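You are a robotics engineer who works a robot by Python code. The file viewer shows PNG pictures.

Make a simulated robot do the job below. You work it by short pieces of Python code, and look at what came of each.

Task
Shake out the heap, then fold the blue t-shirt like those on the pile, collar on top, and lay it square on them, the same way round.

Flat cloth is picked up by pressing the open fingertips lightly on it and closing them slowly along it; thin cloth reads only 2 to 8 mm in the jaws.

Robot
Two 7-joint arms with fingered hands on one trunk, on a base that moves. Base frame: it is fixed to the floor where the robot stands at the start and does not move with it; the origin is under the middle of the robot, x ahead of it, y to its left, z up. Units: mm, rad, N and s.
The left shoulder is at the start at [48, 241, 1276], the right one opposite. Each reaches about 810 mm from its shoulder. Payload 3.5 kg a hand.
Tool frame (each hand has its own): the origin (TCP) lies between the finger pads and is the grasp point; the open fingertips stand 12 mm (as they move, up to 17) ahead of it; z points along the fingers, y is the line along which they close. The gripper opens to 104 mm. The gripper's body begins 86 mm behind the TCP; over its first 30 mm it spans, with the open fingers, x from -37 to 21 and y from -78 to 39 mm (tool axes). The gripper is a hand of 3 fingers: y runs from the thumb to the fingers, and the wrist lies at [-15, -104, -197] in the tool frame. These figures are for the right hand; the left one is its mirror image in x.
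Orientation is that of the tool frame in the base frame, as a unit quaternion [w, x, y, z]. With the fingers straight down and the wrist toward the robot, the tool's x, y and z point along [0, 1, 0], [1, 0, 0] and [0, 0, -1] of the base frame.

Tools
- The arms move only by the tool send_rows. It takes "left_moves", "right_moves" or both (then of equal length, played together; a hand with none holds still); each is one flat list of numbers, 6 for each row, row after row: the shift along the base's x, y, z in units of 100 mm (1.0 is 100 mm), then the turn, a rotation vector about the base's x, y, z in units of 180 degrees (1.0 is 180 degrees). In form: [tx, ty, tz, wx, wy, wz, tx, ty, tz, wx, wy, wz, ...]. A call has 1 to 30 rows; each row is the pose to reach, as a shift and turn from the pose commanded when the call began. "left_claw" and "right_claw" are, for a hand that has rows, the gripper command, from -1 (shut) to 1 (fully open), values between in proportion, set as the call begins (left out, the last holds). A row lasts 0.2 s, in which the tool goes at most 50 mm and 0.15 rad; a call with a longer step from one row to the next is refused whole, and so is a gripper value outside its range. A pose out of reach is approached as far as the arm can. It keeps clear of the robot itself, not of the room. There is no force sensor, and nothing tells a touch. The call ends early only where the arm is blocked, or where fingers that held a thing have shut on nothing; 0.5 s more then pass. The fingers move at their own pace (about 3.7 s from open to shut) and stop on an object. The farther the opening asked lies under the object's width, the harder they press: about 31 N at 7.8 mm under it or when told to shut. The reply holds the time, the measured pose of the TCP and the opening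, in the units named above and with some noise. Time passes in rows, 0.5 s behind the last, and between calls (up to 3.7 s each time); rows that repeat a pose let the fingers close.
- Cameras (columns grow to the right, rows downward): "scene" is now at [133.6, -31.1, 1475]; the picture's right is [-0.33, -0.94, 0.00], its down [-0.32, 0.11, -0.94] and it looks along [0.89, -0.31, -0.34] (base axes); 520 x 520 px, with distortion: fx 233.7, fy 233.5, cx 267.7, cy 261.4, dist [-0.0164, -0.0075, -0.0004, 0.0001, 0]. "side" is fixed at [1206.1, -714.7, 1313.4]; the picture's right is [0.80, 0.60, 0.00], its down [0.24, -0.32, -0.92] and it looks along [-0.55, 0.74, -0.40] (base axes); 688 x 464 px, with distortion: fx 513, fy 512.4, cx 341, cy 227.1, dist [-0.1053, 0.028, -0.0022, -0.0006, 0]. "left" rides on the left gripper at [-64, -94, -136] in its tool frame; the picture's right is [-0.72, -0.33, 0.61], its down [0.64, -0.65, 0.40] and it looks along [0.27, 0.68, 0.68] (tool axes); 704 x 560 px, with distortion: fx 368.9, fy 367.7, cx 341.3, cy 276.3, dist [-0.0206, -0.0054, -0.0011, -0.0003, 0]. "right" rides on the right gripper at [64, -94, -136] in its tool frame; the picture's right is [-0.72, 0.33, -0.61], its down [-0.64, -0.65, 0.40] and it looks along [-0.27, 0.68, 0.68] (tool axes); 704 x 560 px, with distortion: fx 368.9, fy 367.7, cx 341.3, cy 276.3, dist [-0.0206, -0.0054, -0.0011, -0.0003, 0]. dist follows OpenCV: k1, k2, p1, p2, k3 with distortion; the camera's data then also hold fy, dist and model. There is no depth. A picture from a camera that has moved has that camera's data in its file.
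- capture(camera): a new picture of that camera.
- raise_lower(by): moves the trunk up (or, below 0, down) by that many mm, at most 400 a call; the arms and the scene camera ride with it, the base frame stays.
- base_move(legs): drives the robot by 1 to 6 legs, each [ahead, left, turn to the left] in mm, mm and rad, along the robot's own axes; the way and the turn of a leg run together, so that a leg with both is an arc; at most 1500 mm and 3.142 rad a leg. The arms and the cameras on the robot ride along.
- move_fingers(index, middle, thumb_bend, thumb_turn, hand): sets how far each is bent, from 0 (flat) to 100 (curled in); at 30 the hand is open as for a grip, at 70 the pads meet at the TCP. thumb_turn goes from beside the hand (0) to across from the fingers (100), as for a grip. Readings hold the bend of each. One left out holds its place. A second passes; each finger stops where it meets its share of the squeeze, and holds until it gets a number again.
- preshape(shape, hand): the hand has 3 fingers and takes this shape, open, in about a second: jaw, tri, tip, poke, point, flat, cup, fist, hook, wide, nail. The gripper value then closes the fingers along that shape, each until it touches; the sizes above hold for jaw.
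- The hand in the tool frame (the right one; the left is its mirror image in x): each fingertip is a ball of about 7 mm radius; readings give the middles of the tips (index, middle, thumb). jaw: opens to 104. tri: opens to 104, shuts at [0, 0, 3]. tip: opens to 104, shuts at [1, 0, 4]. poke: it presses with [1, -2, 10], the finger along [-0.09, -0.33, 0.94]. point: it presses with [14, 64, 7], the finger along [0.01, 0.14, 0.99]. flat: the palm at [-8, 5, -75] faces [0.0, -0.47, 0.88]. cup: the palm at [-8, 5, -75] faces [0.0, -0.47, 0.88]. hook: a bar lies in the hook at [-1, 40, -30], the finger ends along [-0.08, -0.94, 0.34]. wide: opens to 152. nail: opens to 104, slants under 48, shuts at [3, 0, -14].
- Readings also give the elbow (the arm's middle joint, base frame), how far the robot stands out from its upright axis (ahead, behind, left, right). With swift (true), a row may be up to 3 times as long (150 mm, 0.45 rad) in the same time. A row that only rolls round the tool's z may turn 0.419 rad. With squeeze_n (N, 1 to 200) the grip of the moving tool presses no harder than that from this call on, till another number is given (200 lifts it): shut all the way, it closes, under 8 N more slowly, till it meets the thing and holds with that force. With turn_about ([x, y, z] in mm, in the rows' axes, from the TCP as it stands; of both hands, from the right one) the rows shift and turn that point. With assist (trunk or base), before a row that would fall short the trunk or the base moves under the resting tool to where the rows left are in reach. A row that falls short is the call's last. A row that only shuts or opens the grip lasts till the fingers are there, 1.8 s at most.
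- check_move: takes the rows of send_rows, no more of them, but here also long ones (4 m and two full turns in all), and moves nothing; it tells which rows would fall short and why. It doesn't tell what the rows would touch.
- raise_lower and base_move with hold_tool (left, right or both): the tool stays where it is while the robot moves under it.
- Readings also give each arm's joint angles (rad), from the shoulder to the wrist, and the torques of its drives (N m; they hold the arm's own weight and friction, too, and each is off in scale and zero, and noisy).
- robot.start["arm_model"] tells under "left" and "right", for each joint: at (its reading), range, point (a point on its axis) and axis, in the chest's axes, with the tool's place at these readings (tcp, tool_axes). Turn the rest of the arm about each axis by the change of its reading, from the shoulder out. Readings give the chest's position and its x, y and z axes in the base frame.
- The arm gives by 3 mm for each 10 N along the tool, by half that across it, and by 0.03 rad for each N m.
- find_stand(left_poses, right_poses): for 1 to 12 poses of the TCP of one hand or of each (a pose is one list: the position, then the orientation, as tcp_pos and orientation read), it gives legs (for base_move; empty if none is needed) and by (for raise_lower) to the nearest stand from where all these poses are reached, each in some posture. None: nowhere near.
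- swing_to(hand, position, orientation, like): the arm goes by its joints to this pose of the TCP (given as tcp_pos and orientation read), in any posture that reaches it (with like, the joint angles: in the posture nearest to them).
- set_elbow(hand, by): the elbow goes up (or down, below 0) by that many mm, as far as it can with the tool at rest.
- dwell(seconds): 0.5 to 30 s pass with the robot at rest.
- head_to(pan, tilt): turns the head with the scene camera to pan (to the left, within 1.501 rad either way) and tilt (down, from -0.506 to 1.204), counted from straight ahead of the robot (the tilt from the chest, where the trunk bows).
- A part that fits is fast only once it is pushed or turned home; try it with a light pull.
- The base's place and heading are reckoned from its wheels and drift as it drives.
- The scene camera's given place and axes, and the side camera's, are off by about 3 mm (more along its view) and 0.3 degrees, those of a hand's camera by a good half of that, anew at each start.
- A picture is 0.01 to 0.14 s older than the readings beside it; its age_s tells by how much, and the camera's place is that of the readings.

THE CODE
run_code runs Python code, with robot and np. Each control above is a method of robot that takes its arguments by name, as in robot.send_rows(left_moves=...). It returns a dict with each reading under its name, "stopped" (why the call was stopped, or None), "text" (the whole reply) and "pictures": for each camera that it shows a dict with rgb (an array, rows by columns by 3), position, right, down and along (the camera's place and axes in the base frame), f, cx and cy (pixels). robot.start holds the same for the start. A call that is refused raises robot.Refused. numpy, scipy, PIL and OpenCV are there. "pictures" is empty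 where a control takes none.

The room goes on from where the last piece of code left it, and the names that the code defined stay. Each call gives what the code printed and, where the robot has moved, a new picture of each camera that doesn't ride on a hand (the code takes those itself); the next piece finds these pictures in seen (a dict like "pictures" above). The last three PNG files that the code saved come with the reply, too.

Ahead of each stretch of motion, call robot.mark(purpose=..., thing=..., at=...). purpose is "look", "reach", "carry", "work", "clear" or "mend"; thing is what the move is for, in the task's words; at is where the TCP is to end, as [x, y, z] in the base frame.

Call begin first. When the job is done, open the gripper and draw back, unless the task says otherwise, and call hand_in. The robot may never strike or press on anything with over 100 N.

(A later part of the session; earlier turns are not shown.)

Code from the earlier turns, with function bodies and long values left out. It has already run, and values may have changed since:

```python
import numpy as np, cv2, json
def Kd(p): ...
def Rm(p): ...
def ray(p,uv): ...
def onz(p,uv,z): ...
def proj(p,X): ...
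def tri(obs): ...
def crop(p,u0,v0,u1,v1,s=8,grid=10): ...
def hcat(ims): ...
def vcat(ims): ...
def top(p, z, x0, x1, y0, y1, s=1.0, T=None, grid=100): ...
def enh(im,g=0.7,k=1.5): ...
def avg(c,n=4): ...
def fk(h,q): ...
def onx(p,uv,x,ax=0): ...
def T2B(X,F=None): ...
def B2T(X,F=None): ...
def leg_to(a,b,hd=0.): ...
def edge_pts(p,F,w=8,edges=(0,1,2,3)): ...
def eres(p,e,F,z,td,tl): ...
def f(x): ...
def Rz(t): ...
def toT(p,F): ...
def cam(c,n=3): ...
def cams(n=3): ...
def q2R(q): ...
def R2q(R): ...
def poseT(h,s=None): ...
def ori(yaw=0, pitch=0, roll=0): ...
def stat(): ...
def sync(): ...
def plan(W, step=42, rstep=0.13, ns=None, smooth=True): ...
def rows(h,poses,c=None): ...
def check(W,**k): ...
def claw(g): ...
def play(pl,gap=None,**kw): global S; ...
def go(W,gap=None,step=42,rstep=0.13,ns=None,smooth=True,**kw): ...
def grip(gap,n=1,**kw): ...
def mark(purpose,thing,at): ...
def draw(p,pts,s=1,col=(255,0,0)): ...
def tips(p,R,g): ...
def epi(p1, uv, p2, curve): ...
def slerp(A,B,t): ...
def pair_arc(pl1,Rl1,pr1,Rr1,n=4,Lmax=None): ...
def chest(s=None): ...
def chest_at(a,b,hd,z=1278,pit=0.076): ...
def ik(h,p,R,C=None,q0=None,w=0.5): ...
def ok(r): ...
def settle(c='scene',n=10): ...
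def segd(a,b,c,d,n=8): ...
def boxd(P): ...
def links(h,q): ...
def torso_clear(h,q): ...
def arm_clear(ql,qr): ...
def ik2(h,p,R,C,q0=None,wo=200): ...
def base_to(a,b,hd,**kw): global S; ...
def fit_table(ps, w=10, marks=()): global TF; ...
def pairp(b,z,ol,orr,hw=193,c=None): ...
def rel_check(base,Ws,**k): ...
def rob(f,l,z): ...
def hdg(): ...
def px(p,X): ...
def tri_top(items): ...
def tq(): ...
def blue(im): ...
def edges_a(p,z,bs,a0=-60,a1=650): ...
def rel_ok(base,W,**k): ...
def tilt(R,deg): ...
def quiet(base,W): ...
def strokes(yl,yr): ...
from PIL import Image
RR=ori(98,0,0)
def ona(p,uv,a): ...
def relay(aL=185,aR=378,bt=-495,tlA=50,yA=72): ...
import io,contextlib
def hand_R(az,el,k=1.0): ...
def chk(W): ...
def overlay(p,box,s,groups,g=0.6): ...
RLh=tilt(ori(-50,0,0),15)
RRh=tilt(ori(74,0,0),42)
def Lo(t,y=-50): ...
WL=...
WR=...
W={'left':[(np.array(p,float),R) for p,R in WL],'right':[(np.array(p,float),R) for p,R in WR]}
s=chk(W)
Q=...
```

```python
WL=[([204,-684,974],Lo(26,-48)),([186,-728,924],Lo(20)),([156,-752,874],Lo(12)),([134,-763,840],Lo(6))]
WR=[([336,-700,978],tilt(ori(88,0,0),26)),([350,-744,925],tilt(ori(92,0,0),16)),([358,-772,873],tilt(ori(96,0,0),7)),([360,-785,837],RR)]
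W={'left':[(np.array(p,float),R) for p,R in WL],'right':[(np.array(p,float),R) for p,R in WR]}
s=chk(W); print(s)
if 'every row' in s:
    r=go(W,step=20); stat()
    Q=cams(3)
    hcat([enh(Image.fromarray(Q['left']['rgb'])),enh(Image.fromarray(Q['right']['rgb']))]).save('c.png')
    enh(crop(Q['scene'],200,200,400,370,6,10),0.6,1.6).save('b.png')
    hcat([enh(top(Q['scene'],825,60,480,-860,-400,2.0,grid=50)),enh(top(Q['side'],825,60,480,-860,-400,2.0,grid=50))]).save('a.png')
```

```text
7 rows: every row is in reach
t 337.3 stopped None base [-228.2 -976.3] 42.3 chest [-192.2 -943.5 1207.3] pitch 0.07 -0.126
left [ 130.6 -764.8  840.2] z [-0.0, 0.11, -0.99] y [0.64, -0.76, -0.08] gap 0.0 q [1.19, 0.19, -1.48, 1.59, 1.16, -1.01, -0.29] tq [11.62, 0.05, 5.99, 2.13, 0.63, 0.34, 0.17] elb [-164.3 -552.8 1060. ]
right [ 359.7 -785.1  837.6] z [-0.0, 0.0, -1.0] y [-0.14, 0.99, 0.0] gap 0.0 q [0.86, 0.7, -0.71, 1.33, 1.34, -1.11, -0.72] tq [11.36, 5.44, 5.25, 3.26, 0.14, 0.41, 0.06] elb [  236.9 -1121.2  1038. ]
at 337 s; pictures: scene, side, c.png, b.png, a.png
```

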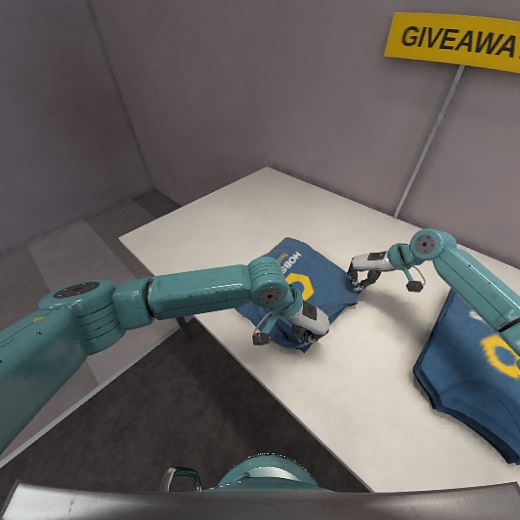

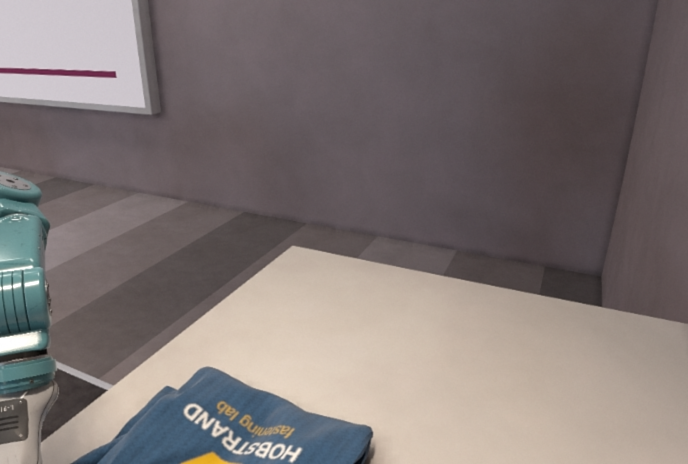

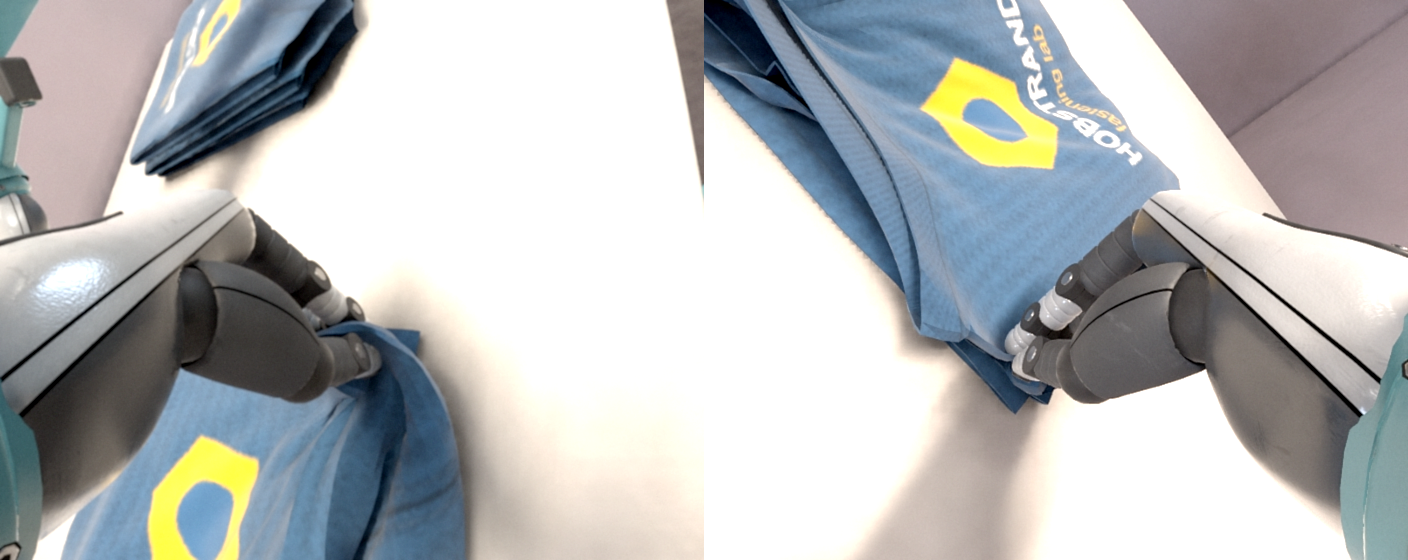

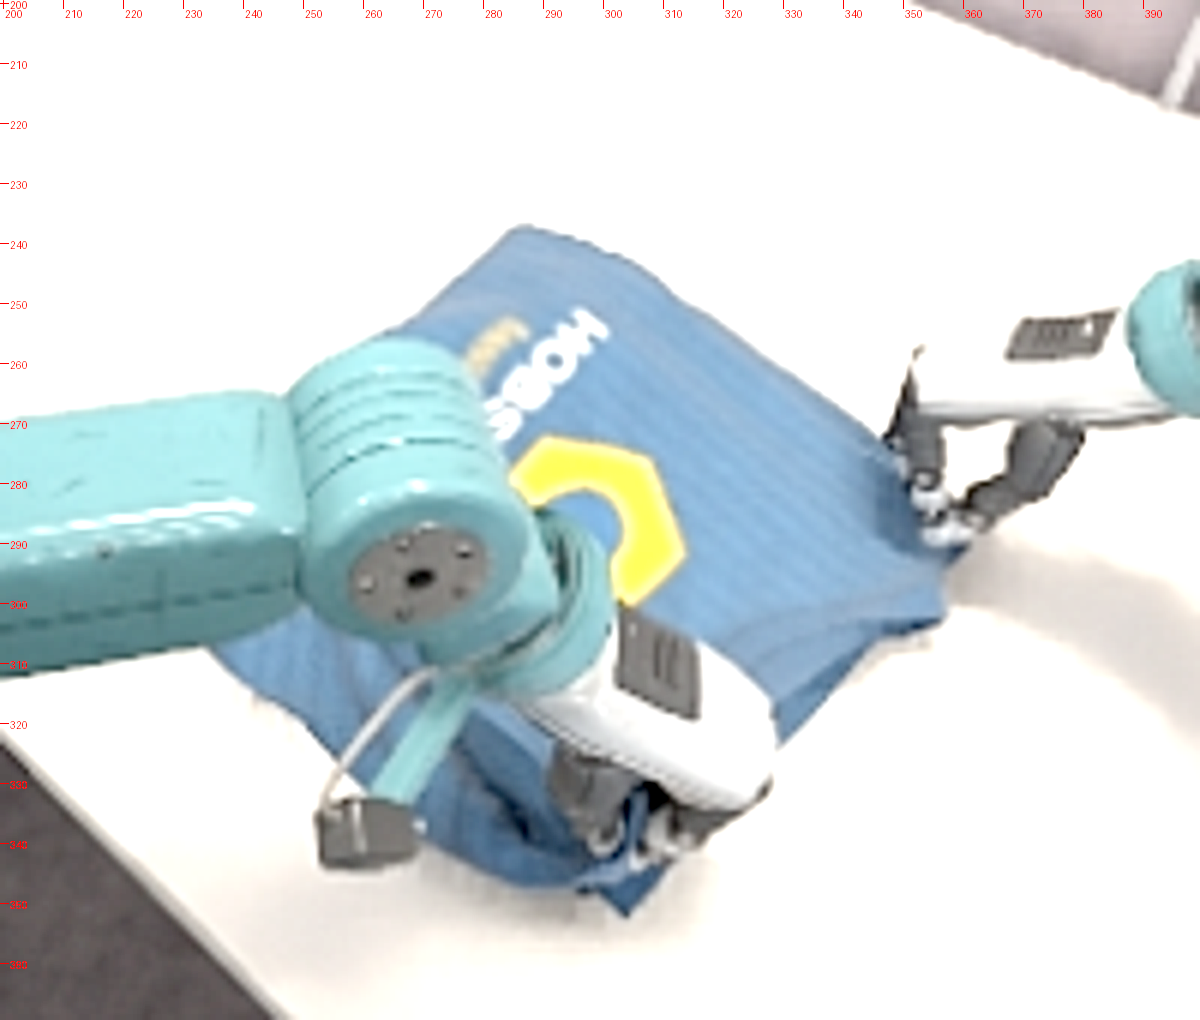

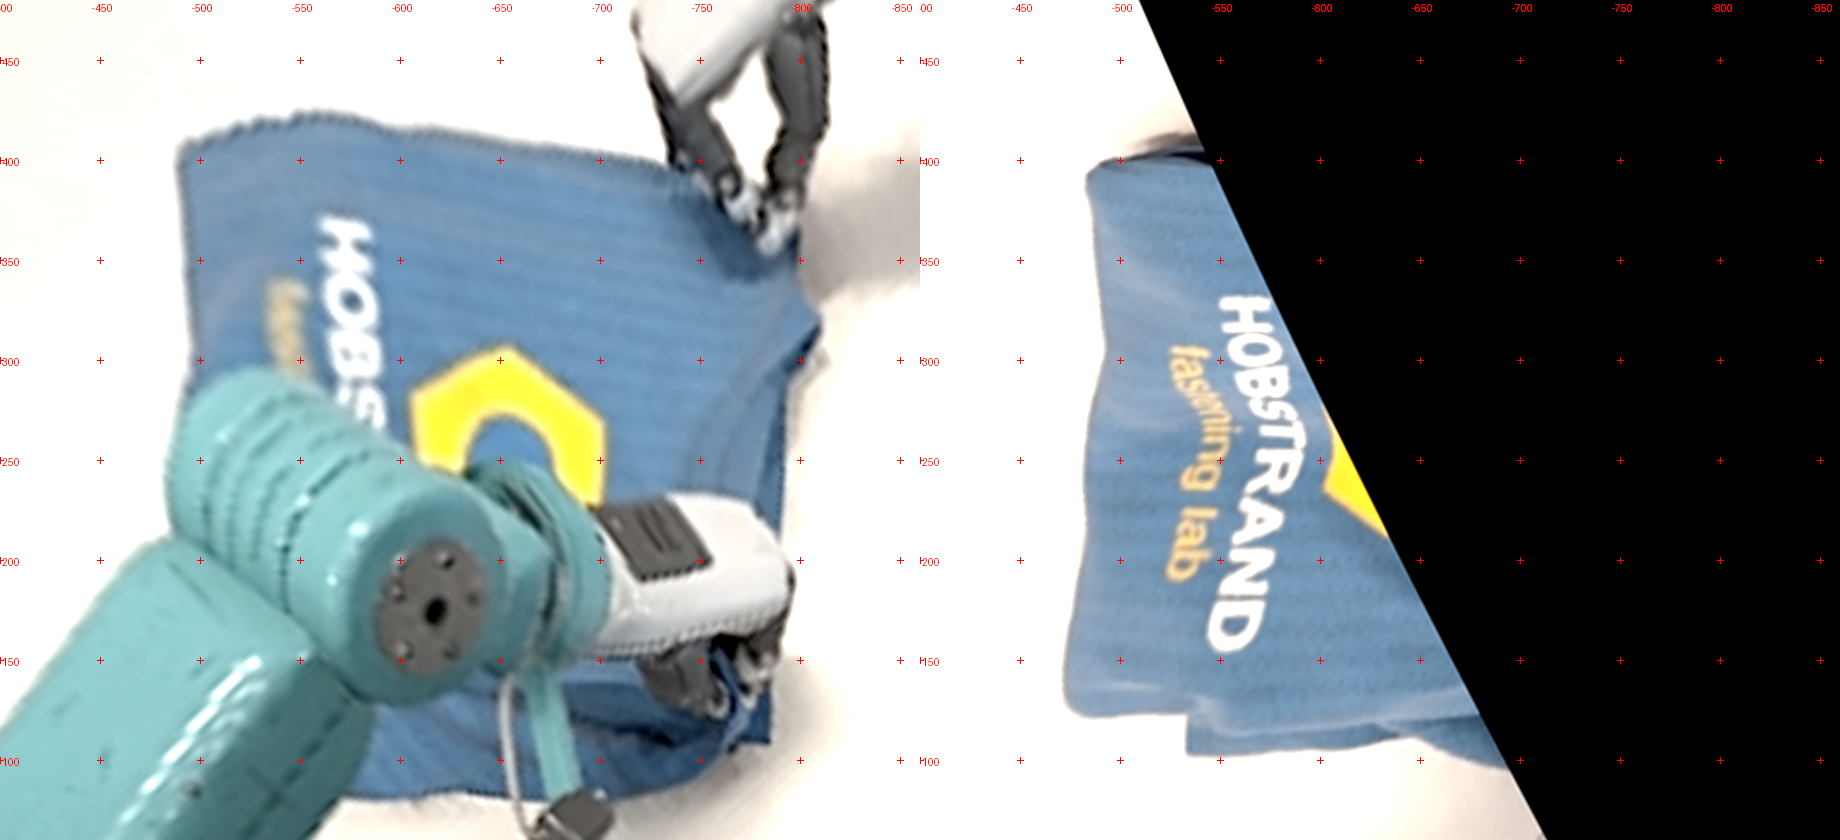

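```python
RL=ori(52,0,0)
WL=[([131,-766,846],Lo(4)),([131,-768,862],Lo(2)),([131,-768,895],ori(-38,0,0)),([133,-768,905],ori(0,0,0)),([135,-766,900],ori(30,0,0)),([136,-764,885],RL)]
WR=[([360,-785,839],RR),([360,-785,845],RR),([361,-783,862],RR),([361,-781,868],RR),([361,-780,868],RR),([361,-780,866],RR)]
W={'left':[(np.array(p,float),R) for p,R in WL],'right':[(np.array(p,float),R) for p,R in WR]}
s=chk({'left':W['left']+[(np.array([138,-757,812.]),RL)],'right':W['right']+[(np.array([361,-775,812.]),RR)]}); print(s)
if 'every row' in s:
    mark('reach','collar-end corners of the folded blue t-shirt, hem and shoulders together',[361,-775,812])
    grip({'left':24,'right':24},n=1)
    r=go(W,gap={'left':52,'right':52},step=20); stat()
    Q=cams(3)
    hcat([enh(Image.fromarray(Q['left']['rgb'])),enh(Image.fromarray(Q['right']['rgb']))]).save('c.png')
    enh(crop(Q['scene'],200,200,400,370,6,10),0.6,1.6).save('b.png')
    hcat([enh(top(Q['left'],815,60,260,-860,-660,4.0,grid=20)),enh(top(Q['right'],815,260,460,-860,-660,4.0,grid=20))]).save('a.png')
```

```text
20 rows: every row is in reach
t 342.6 stopped None base [-228.3 -976.3] 42.3 chest [-192.1 -943.6 1207.3] pitch 0.07 -0.126
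left [ 132.8 -765.8  885.1] z [0.0, 0.0, -1.0] y [0.61, 0.79, 0.0] gap 50.4 q [1.09, -0.09, -1.46, 1.71, 0.32, -1.92, 1.68] tq [10.67, -2.86, 5.63, 1.95, -0.2, 0.1, 0.05] elb [-120.1 -626.8 1038. ]
right [ 360.8 -780.2  866.6] z [-0.0, -0.0, -1.0] y [-0.14, 0.99, -0.0] gap 50.6 q [0.9, 0.71, -0.7, 1.37, 1.34, -1.17, -0.67] tq [11.33, 4.08, 5.21, 2.96, 0.46, 0.38, 0.11] elb [  243.7 -1118.8  1048. ]
at 343 s; pictures: scene, side, c.png, b.png, a.png
```

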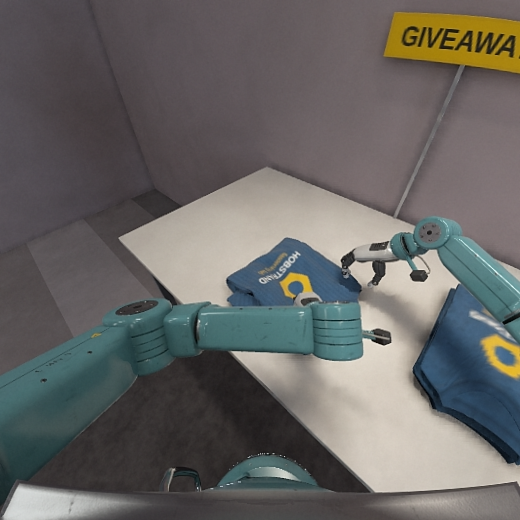

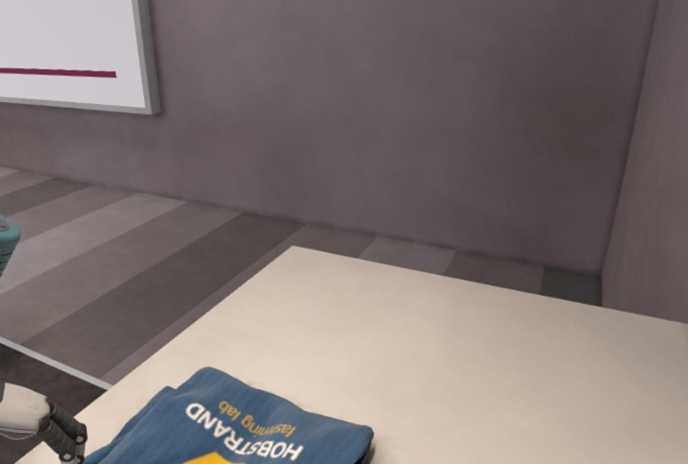

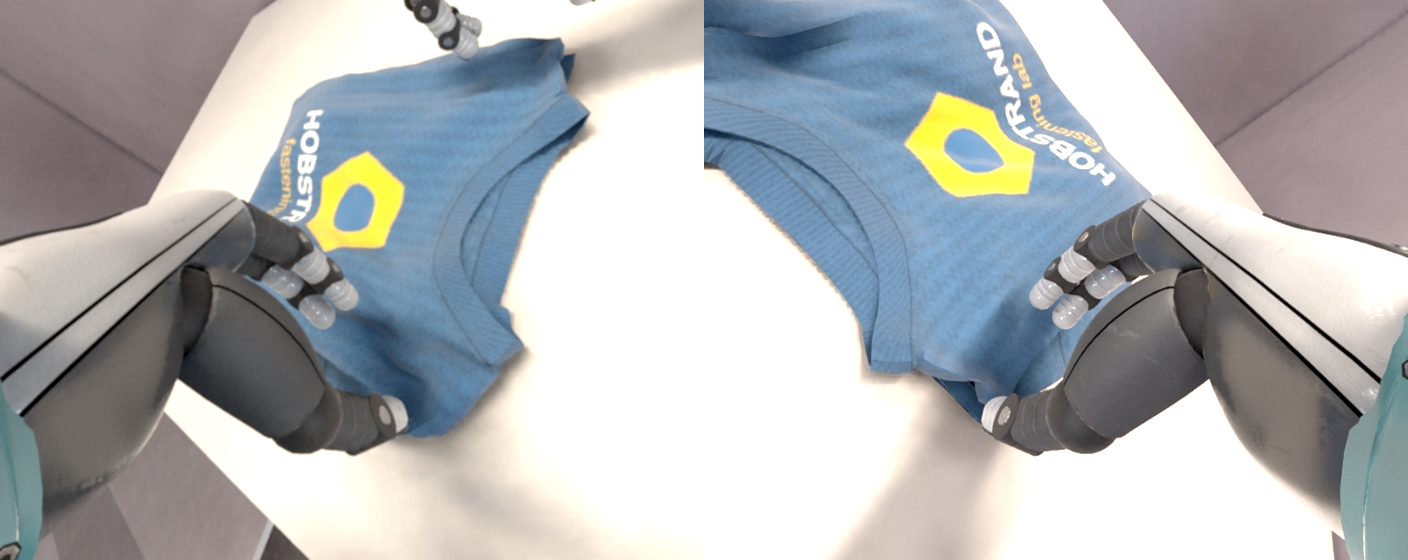

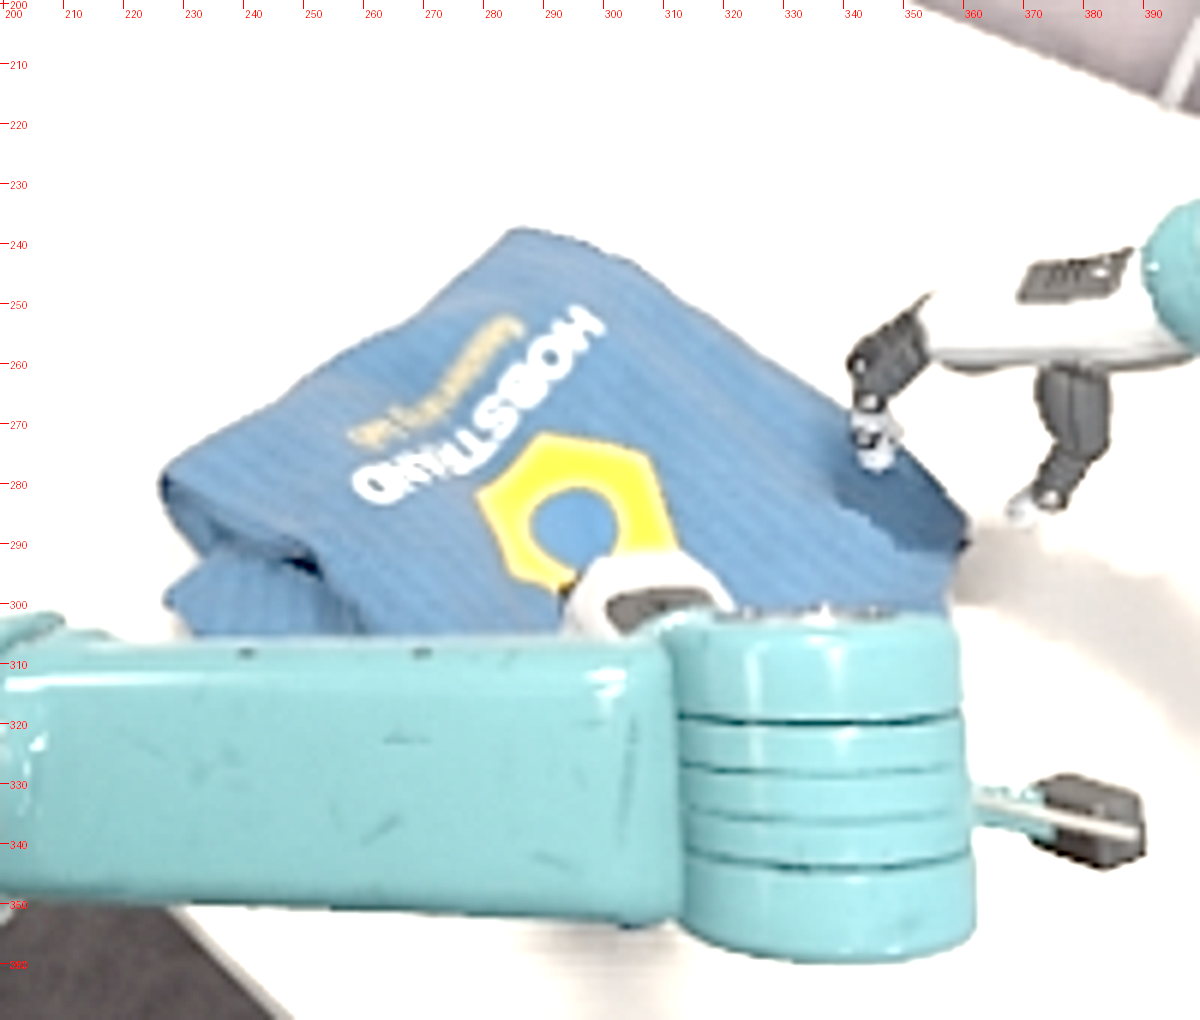

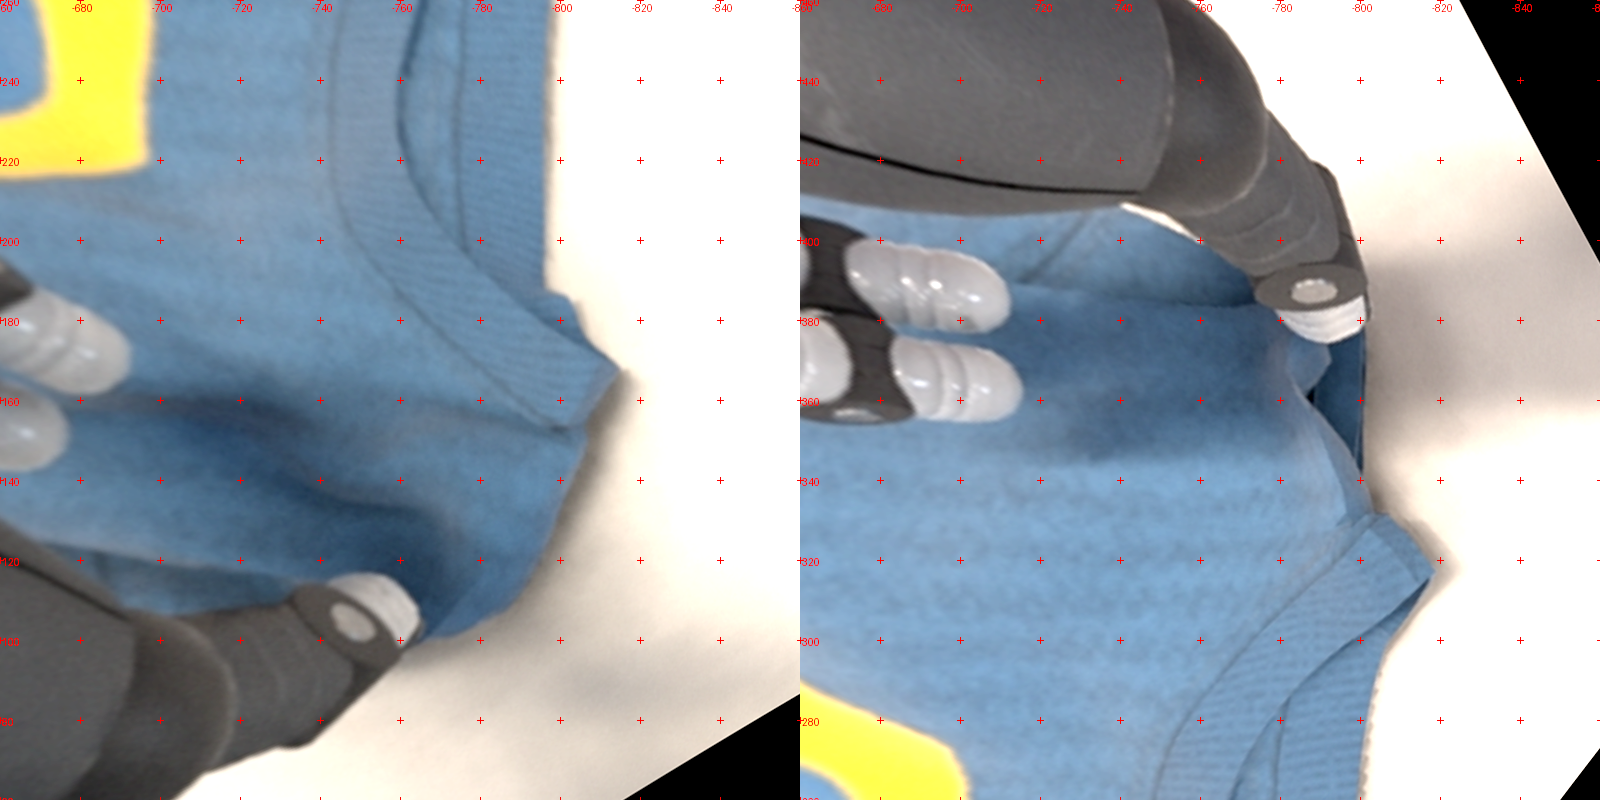

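```python
sync()
GL=np.array([137,-757,812.]); GR=np.array([360,-774,812.])
r=go({'left':[(GL+[0,0,35],RL),(GL,RL)],'right':[(GR+[0,0,30],RR),(GR,RR)]},gap={'left':60,'right':50},step=14); stat()
Qe=cams(2)
hcat([enh(crop(Qe['left'],220,200,560,500,3,0),0.6,1.5),enh(crop(Qe['right'],160,200,500,500,3,0),0.6,1.5)]).save('a.png')
```

```text
t 344.3 stopped None base [-228.3 -976.3] 42.3 chest [-193.3 -944.2 1207.2] pitch 0.069 -0.125
left [ 137.6 -756.1  817.3] z [0.01, 0.01, -1.0] y [0.61, 0.79, 0.02] gap 58.5 q [1.05, -0.06, -1.59, 1.57, 0.27, -1.73, 1.74] tq [5.98, -1.17, 2.54, 1.02, 1.08, 0.36, 0.09] elb [-131.5 -627.1 1023. ]
right [ 360.3 -772.3  816.9] z [0.0, 0.01, -1.0] y [-0.13, 0.99, 0.01] gap 50.2 q [0.85, 0.64, -0.71, 1.24, 1.32, -1.07, -0.77] tq [6.54, 4.32, 1.87, 1.26, -0.22, -0.47, -0.03] elb [  231.6 -1105.4  1029. ]
at 344 s; pictures: scene, side
```

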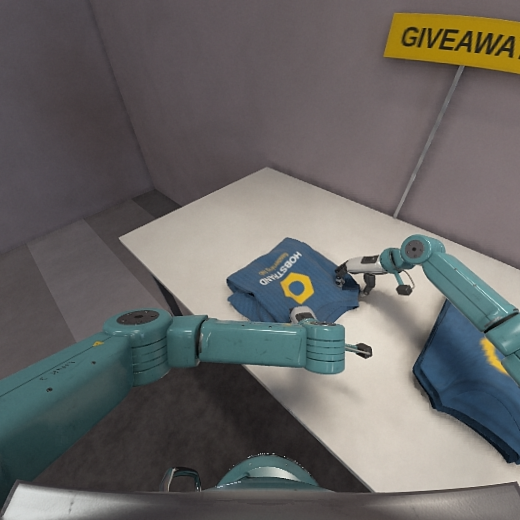

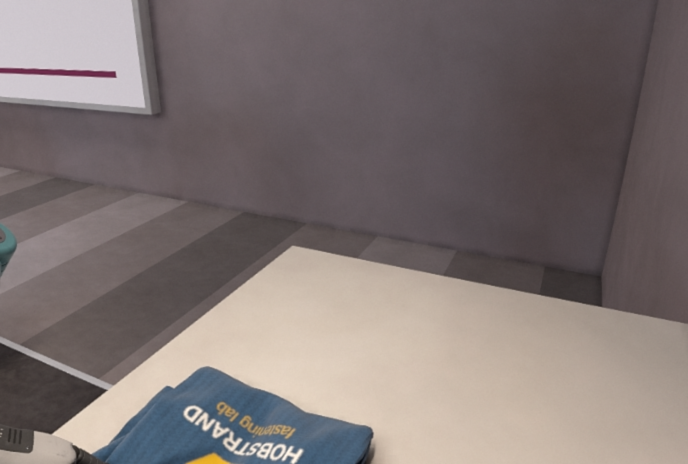

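```python
hcat([enh(crop(Qe['left'],220,200,560,500,3,0),0.6,1.5),enh(crop(Qe['right'],160,200,500,500,3,0),0.6,1.5)]).save('e1.png')
```

```text
at 344 s; pictures: none, as the robot has not moved
```

```python
import os
im=hcat([enh(crop(Qe['left'],220,200,560,500,2,0),0.6,1.5),enh(crop(Qe['right'],160,200,500,500,2,0),0.6,1.5)]); print(im.size); im.save('e2.png')
print(os.getcwd(),[(f,os.path.getsize(f)) for f in os.listdir('.') if f.startswith('e')])
```

```text
(1360, 600)
/workdir/runs/start0 [('e2.png', 612327), ('e1.png', 1140651)]
at 344 s; pictures: e2.png
```

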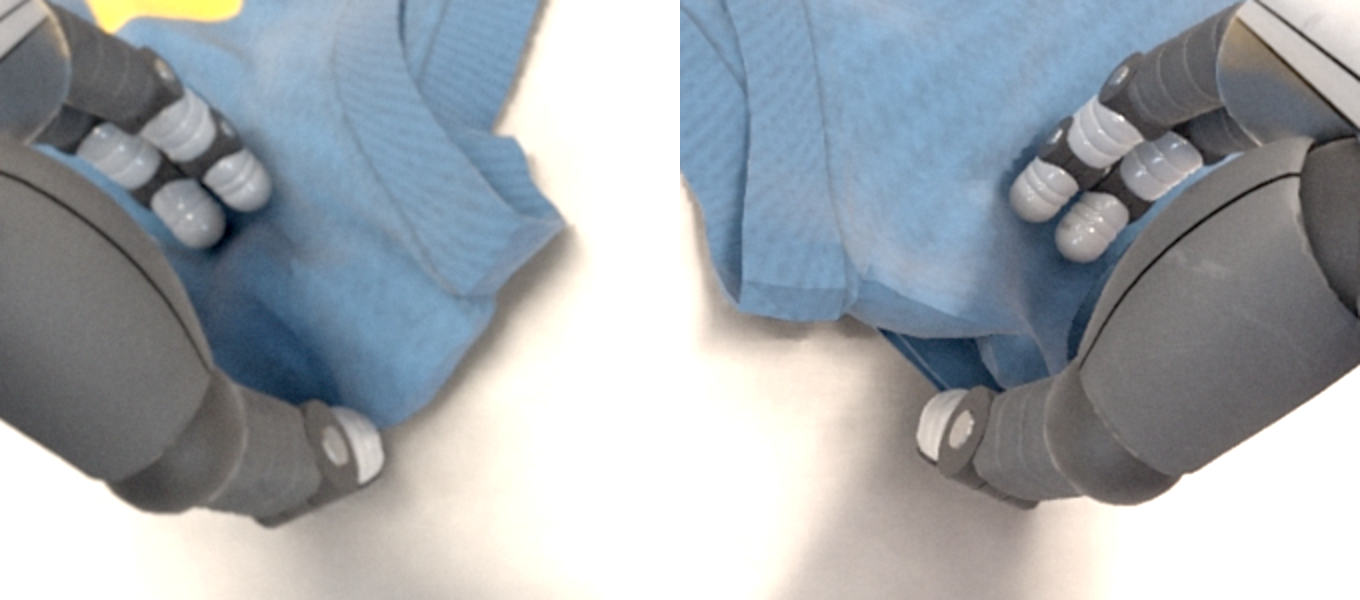

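```python
grip({'left':0,'right':0},n=2); stat()
mark('carry','folded blue t-shirt to the pile',[250,-1237,880])
r=go({'left':[(np.array([139,-742,890.]),tilt(RL,8))],'right':[(np.array([360,-757,890.]),tilt(RR,10))]},step=18); stat()
Q=cams(2)
hcat([enh(Image.fromarray(Q['left']['rgb']),0.6,1.5),enh(Image.fromarray(Q['right']['rgb']),0.6,1.5)]).save('c.png')
enh(crop(Q['scene'],200,200,400,370,6,10),0.6,1.6).save('b.png')
```

```text
t 348.5 stopped None base [-228.3 -976.3] 42.3 chest [-193.3 -943.9 1206.9] pitch 0.069 -0.126
left [ 137.9 -756.5  816.9] z [0.01, 0.01, -1.0] y [0.61, 0.79, 0.01] gap 9.0 q [1.05, -0.06, -1.59, 1.57, 0.28, -1.73, 1.74] tq [6.24, -0.65, 2.93, 1.13, 1.02, 0.32, 0.04] elb [-131.5 -627.1 1023. ]
right [ 359.5 -772.1  816.9] z [0.0, 0.01, -1.0] y [-0.14, 0.99, 0.01] gap 1.8 q [0.85, 0.64, -0.71, 1.24, 1.32, -1.07, -0.77] tq [7.64, 5.08, 2.56, 1.16, -0.37, -0.36, 0.04] elb [  231.6 -1105.4  1029. ]
t 350.0 stopped None base [-228.2 -976.3] 42.3 chest [-191.5 -943.3 1205.7] pitch 0.07 -0.128
left [ 139.5 -741.8  889.9] z [-0.0, 0.14, -0.99] y [0.62, 0.78, 0.11] gap 8.1 q [1.16, -0.1, -1.54, 1.67, 0.3, -1.96, 1.66] tq [11.62, -2.55, 5.63, 1.52, -0.36, 0.05, 0.05] elb [-110.8 -623.  1052. ]
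right [ 360.7 -757.   890.4] z [-0.0, 0.17, -0.98] y [-0.14, 0.98, 0.17] gap 1.3 q [0.86, 0.72, -0.64, 1.41, 1.42, -1.06, -0.73] tq [11.36, 4.33, 5.24, 3.43, 0.4, 0.46, 0.16] elb [  240.7 -1126.3  1042. ]
at 350 s; pictures: scene, side, c.png, b.png
```

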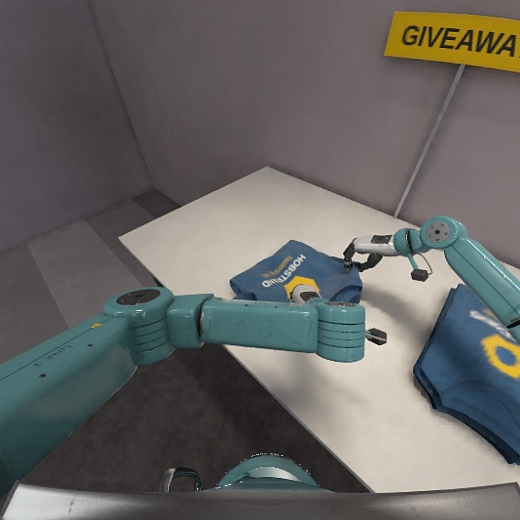

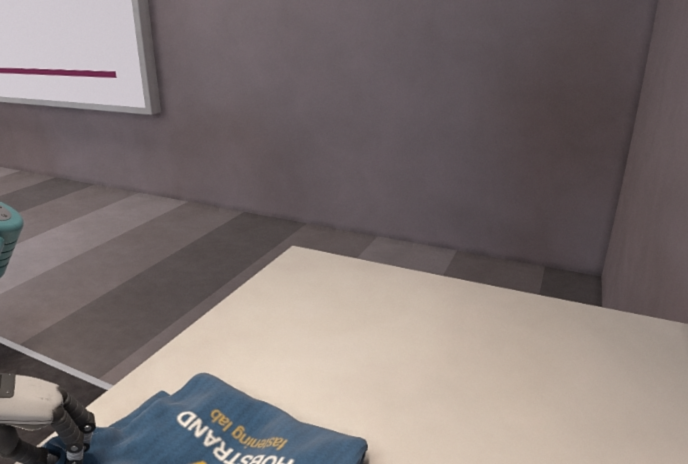

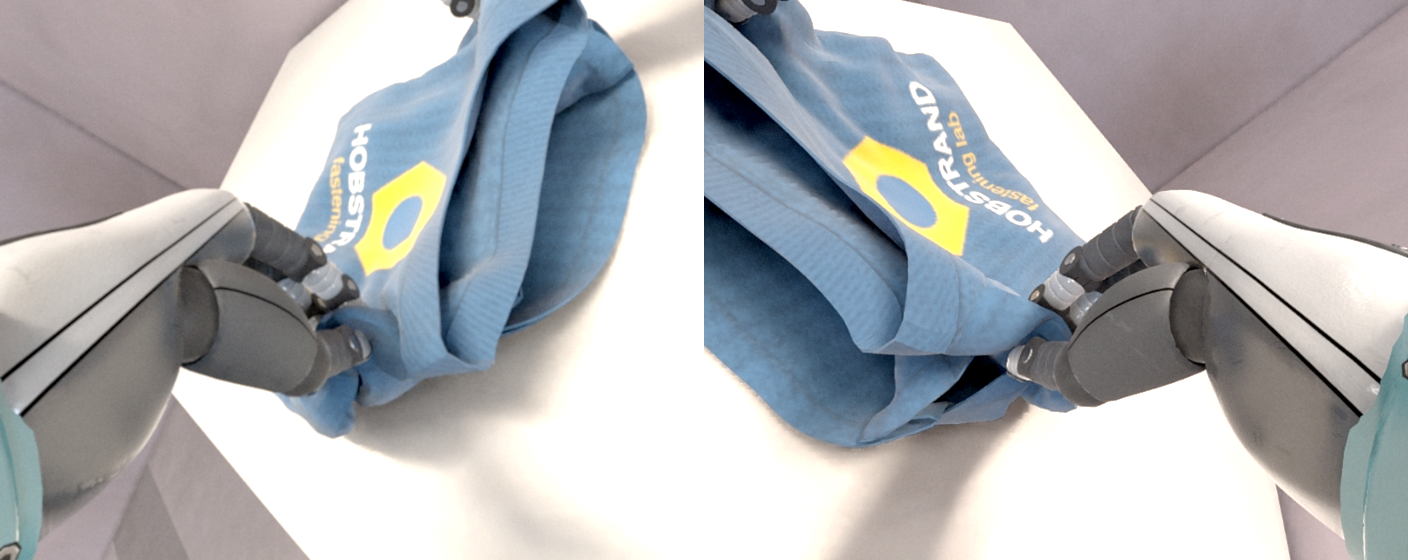

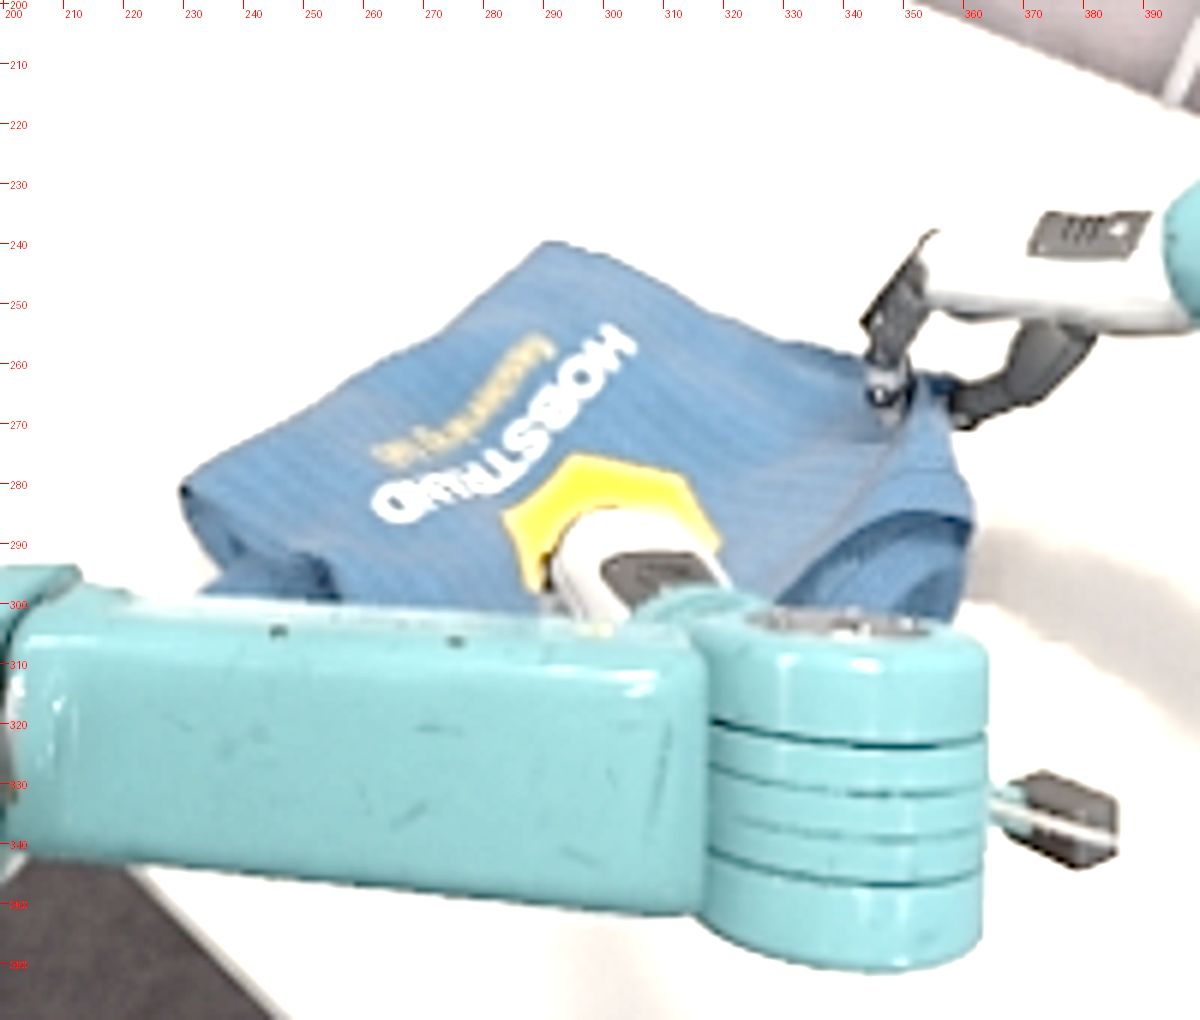

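```python
hcat([enh(crop(Q['right'],120,260,400,470,3,20),0.5,1.7),enh(crop(Q['left'],250,250,560,460,3,20),0.5,1.7)]).save('a.png')
hcat([enh(crop(Q['left'],430,0,680,340,3,20),0.5,1.7),enh(crop(Q['right'],0,0,250,340,3,20),0.5,1.7)]).save('b.png')
```

```text
at 350 s; pictures: a.png, b.png
```

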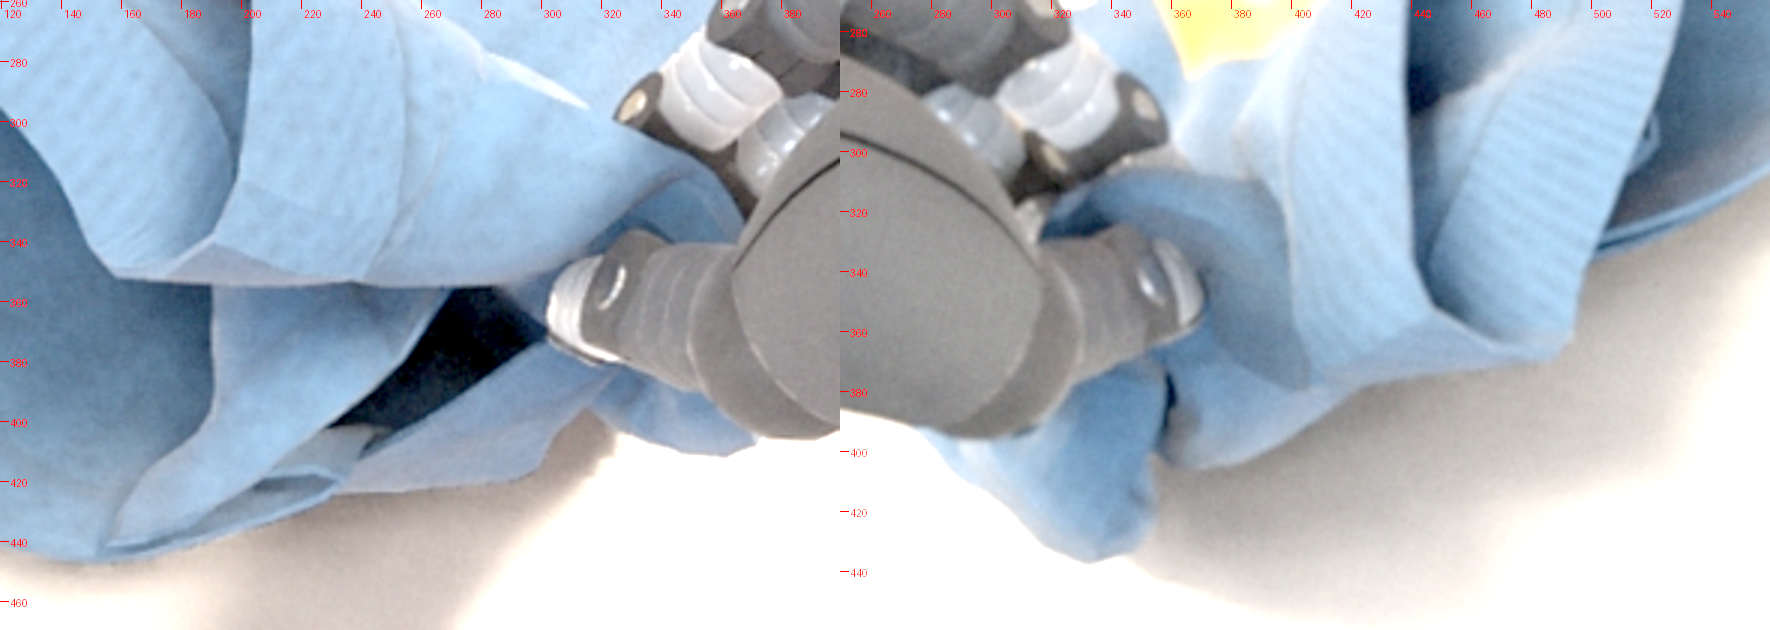

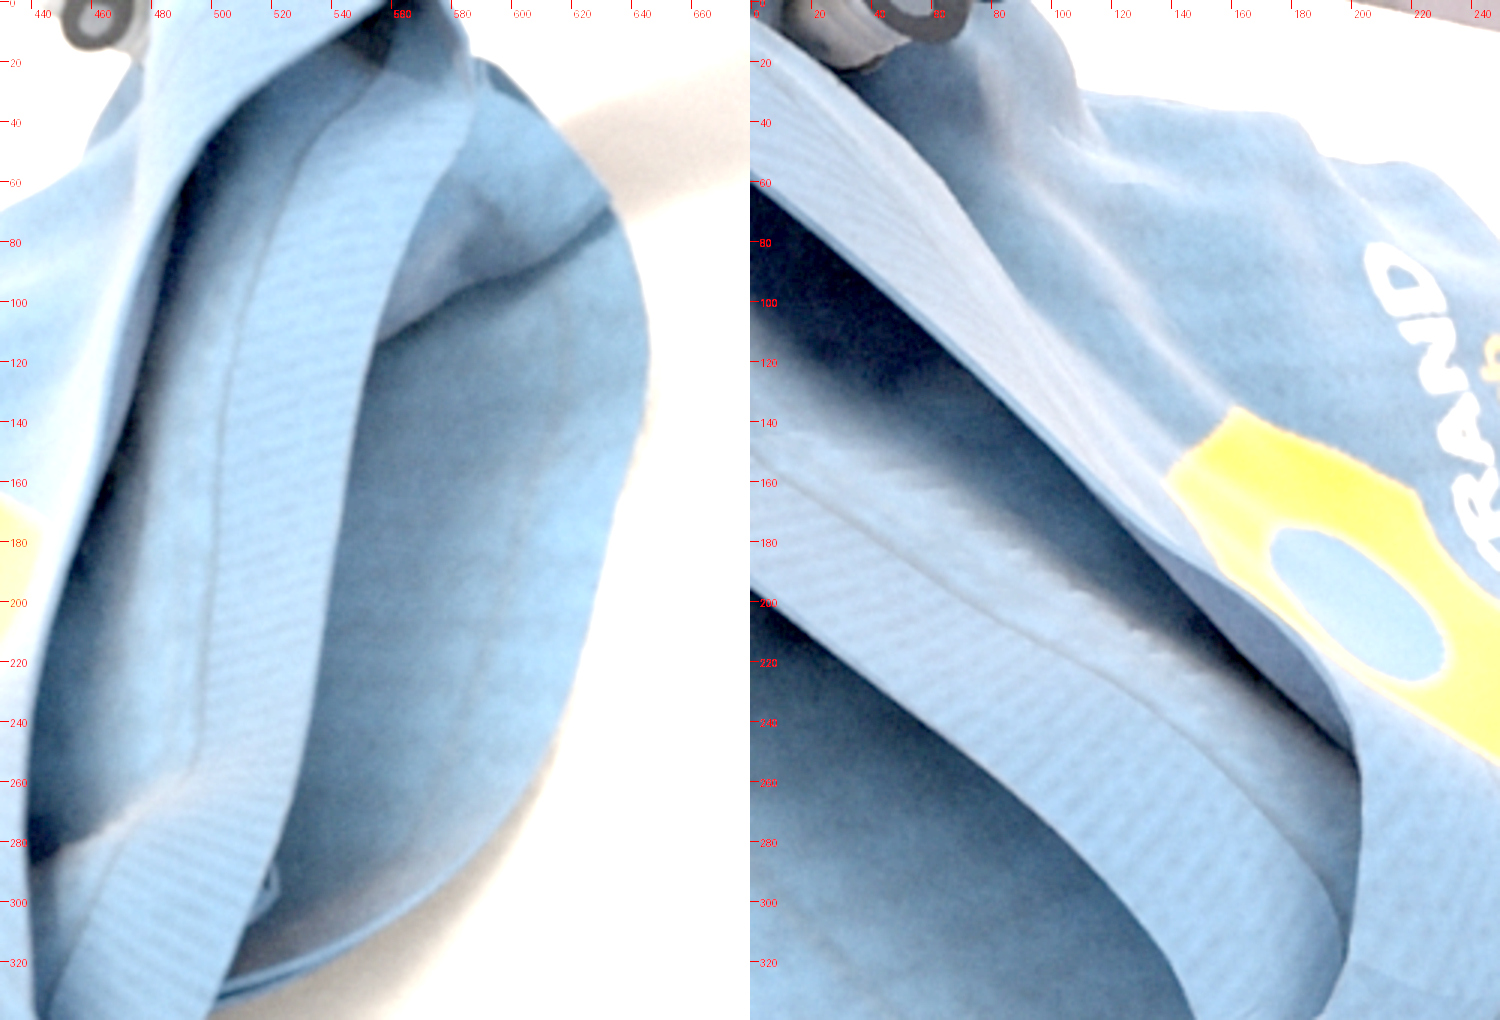

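```python
from scipy.spatial.transform import Rotation as Rot
def fwd(R,deg): return Rot.from_rotvec([0,-np.radians(deg),0]).as_matrix()@R
def rz(deg): return Rot.from_rotvec([0,0,np.radians(deg)]).as_matrix()
print(np.round(fwd(ori(0,0,0),30),2), np.round(ori(0,30,0),2))
RL0=ori(-38,0,0); RR0=ori(8,0,0)
HW=111
def pair(c,hd,pit,dl=(0,0,0),dr=(0,0,0),hw=HW):
    # hd: direction in which the print faces (deg from +a)
    c=np.array(c,float); Z=rz(hd)
    return (c+Z@np.array([0,hw,0.])+np.array(dl),Z@fwd(RL0,pit)),(c+Z@np.array([0,-hw,0.])+np.array(dr),Z@fwd(RR0,pit))
def pairs(lst):
    P=[pair(*x) for x in lst]; return {'left':[p[0] for p in P],'right':[p[1] for p in P]}
up=pairs([((250,-722,970),90,16),((248,-672,1060),88,24),((240,-625,1140),78,30),((225,-595,1185),60,33),((207,-578,1195),42.4,35)])
print(chk(up))
def rchk(base,W):
    buf=io.StringIO()
    with contextlib.redirect_stdout(buf): r=rel_check(base,W)
    return ' | '.join(l[:230] for l in buf.getvalue().split('\n') if l and 'fingertips' not in l)
for amax,pit in [(540,55),(555,60),(570,65)]:
    dn=pairs([((364,-1127,1195),0,35),((amax,-1127,1180),0,pit),((amax,-1127,1140),0,pit),((470,-1127,1085),0,pit-8),((400,-1127,1020),0,45),((340,-1127,950),0,38),((295,-1127,895),0,30),((280,-1127,872),0,25)])
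    print(amax,pit,rchk((-226,-1127,0),dn))
```

```text
[[ 0.   0.9  0.5]
 [ 1.   0.   0. ]
 [ 0.   0.5 -0.9]] [[ 0.   0.9  0.5]
 [ 1.   0.   0. ]
 [ 0.   0.5 -0.9]]
15 rows: every row is in reach
540 55 31 rows: every row is in reach
555 60 31 rows: every row is in reach
570 65 31 rows: every row is in reach
at 350 s; pictures: scene, side
```

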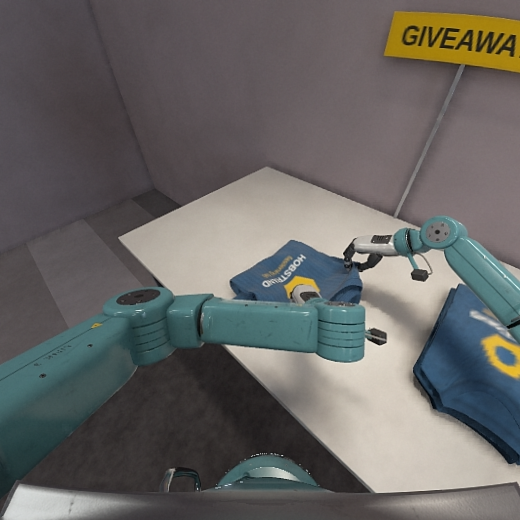

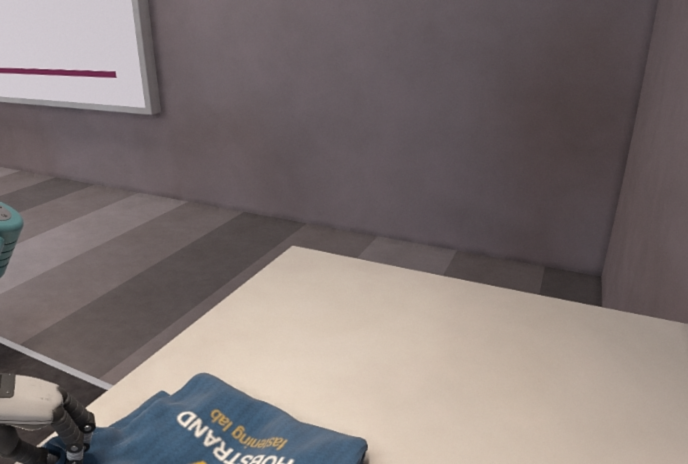

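```python
up=pairs([((250,-722,965),86,16),((248,-675,1050),85,23),((241,-630,1130),78,29),((226,-597,1180),60,33),((207,-578,1195),42.4,35)])
mark('carry','folded blue t-shirt to the pile',[280,-1238,872])
r=go(up,step=26,rstep=0.09); stat()
Q=cams(3)
hcat([enh(Image.fromarray(Q['left']['rgb']),0.6,1.5),enh(Image.fromarray(Q['right']['rgb']),0.6,1.5)]).save('c.png')
enh(crop(Q['scene'],160,100,380,330,5,10),0.6,1.6).save('b.png')
```

```text
t 354.8 stopped None base [-228.2 -976.3] 42.3 chest [-191.6 -943.7 1206.4] pitch 0.07 -0.127
left [ 132.2 -495.9 1195.1] z [0.42, 0.39, -0.82] y [0.89, -0.02, 0.45] gap 8.1 q [2.11, 0.78, -1.7, 1.97, 0.9, -0.86, 0.75] tq [12.03, -0.07, 7.14, -2.15, -0.46, 0.35, 0.14] elb [-310.1 -464.4 1295. ]
right [ 282.  -660.1 1195. ] z [0.42, 0.39, -0.82] y [0.5, 0.65, 0.57] gap 0.7 q [1.3, 0.41, -0.74, 2.04, 0.29, -1.62, 0.73] tq [12.4, 0.68, 5.4, 1.31, -0.58, 0.6, 0.08] elb [  253.6 -1001.6  1112. ]
at 356 s; pictures: scene, side, c.png, b.png
```

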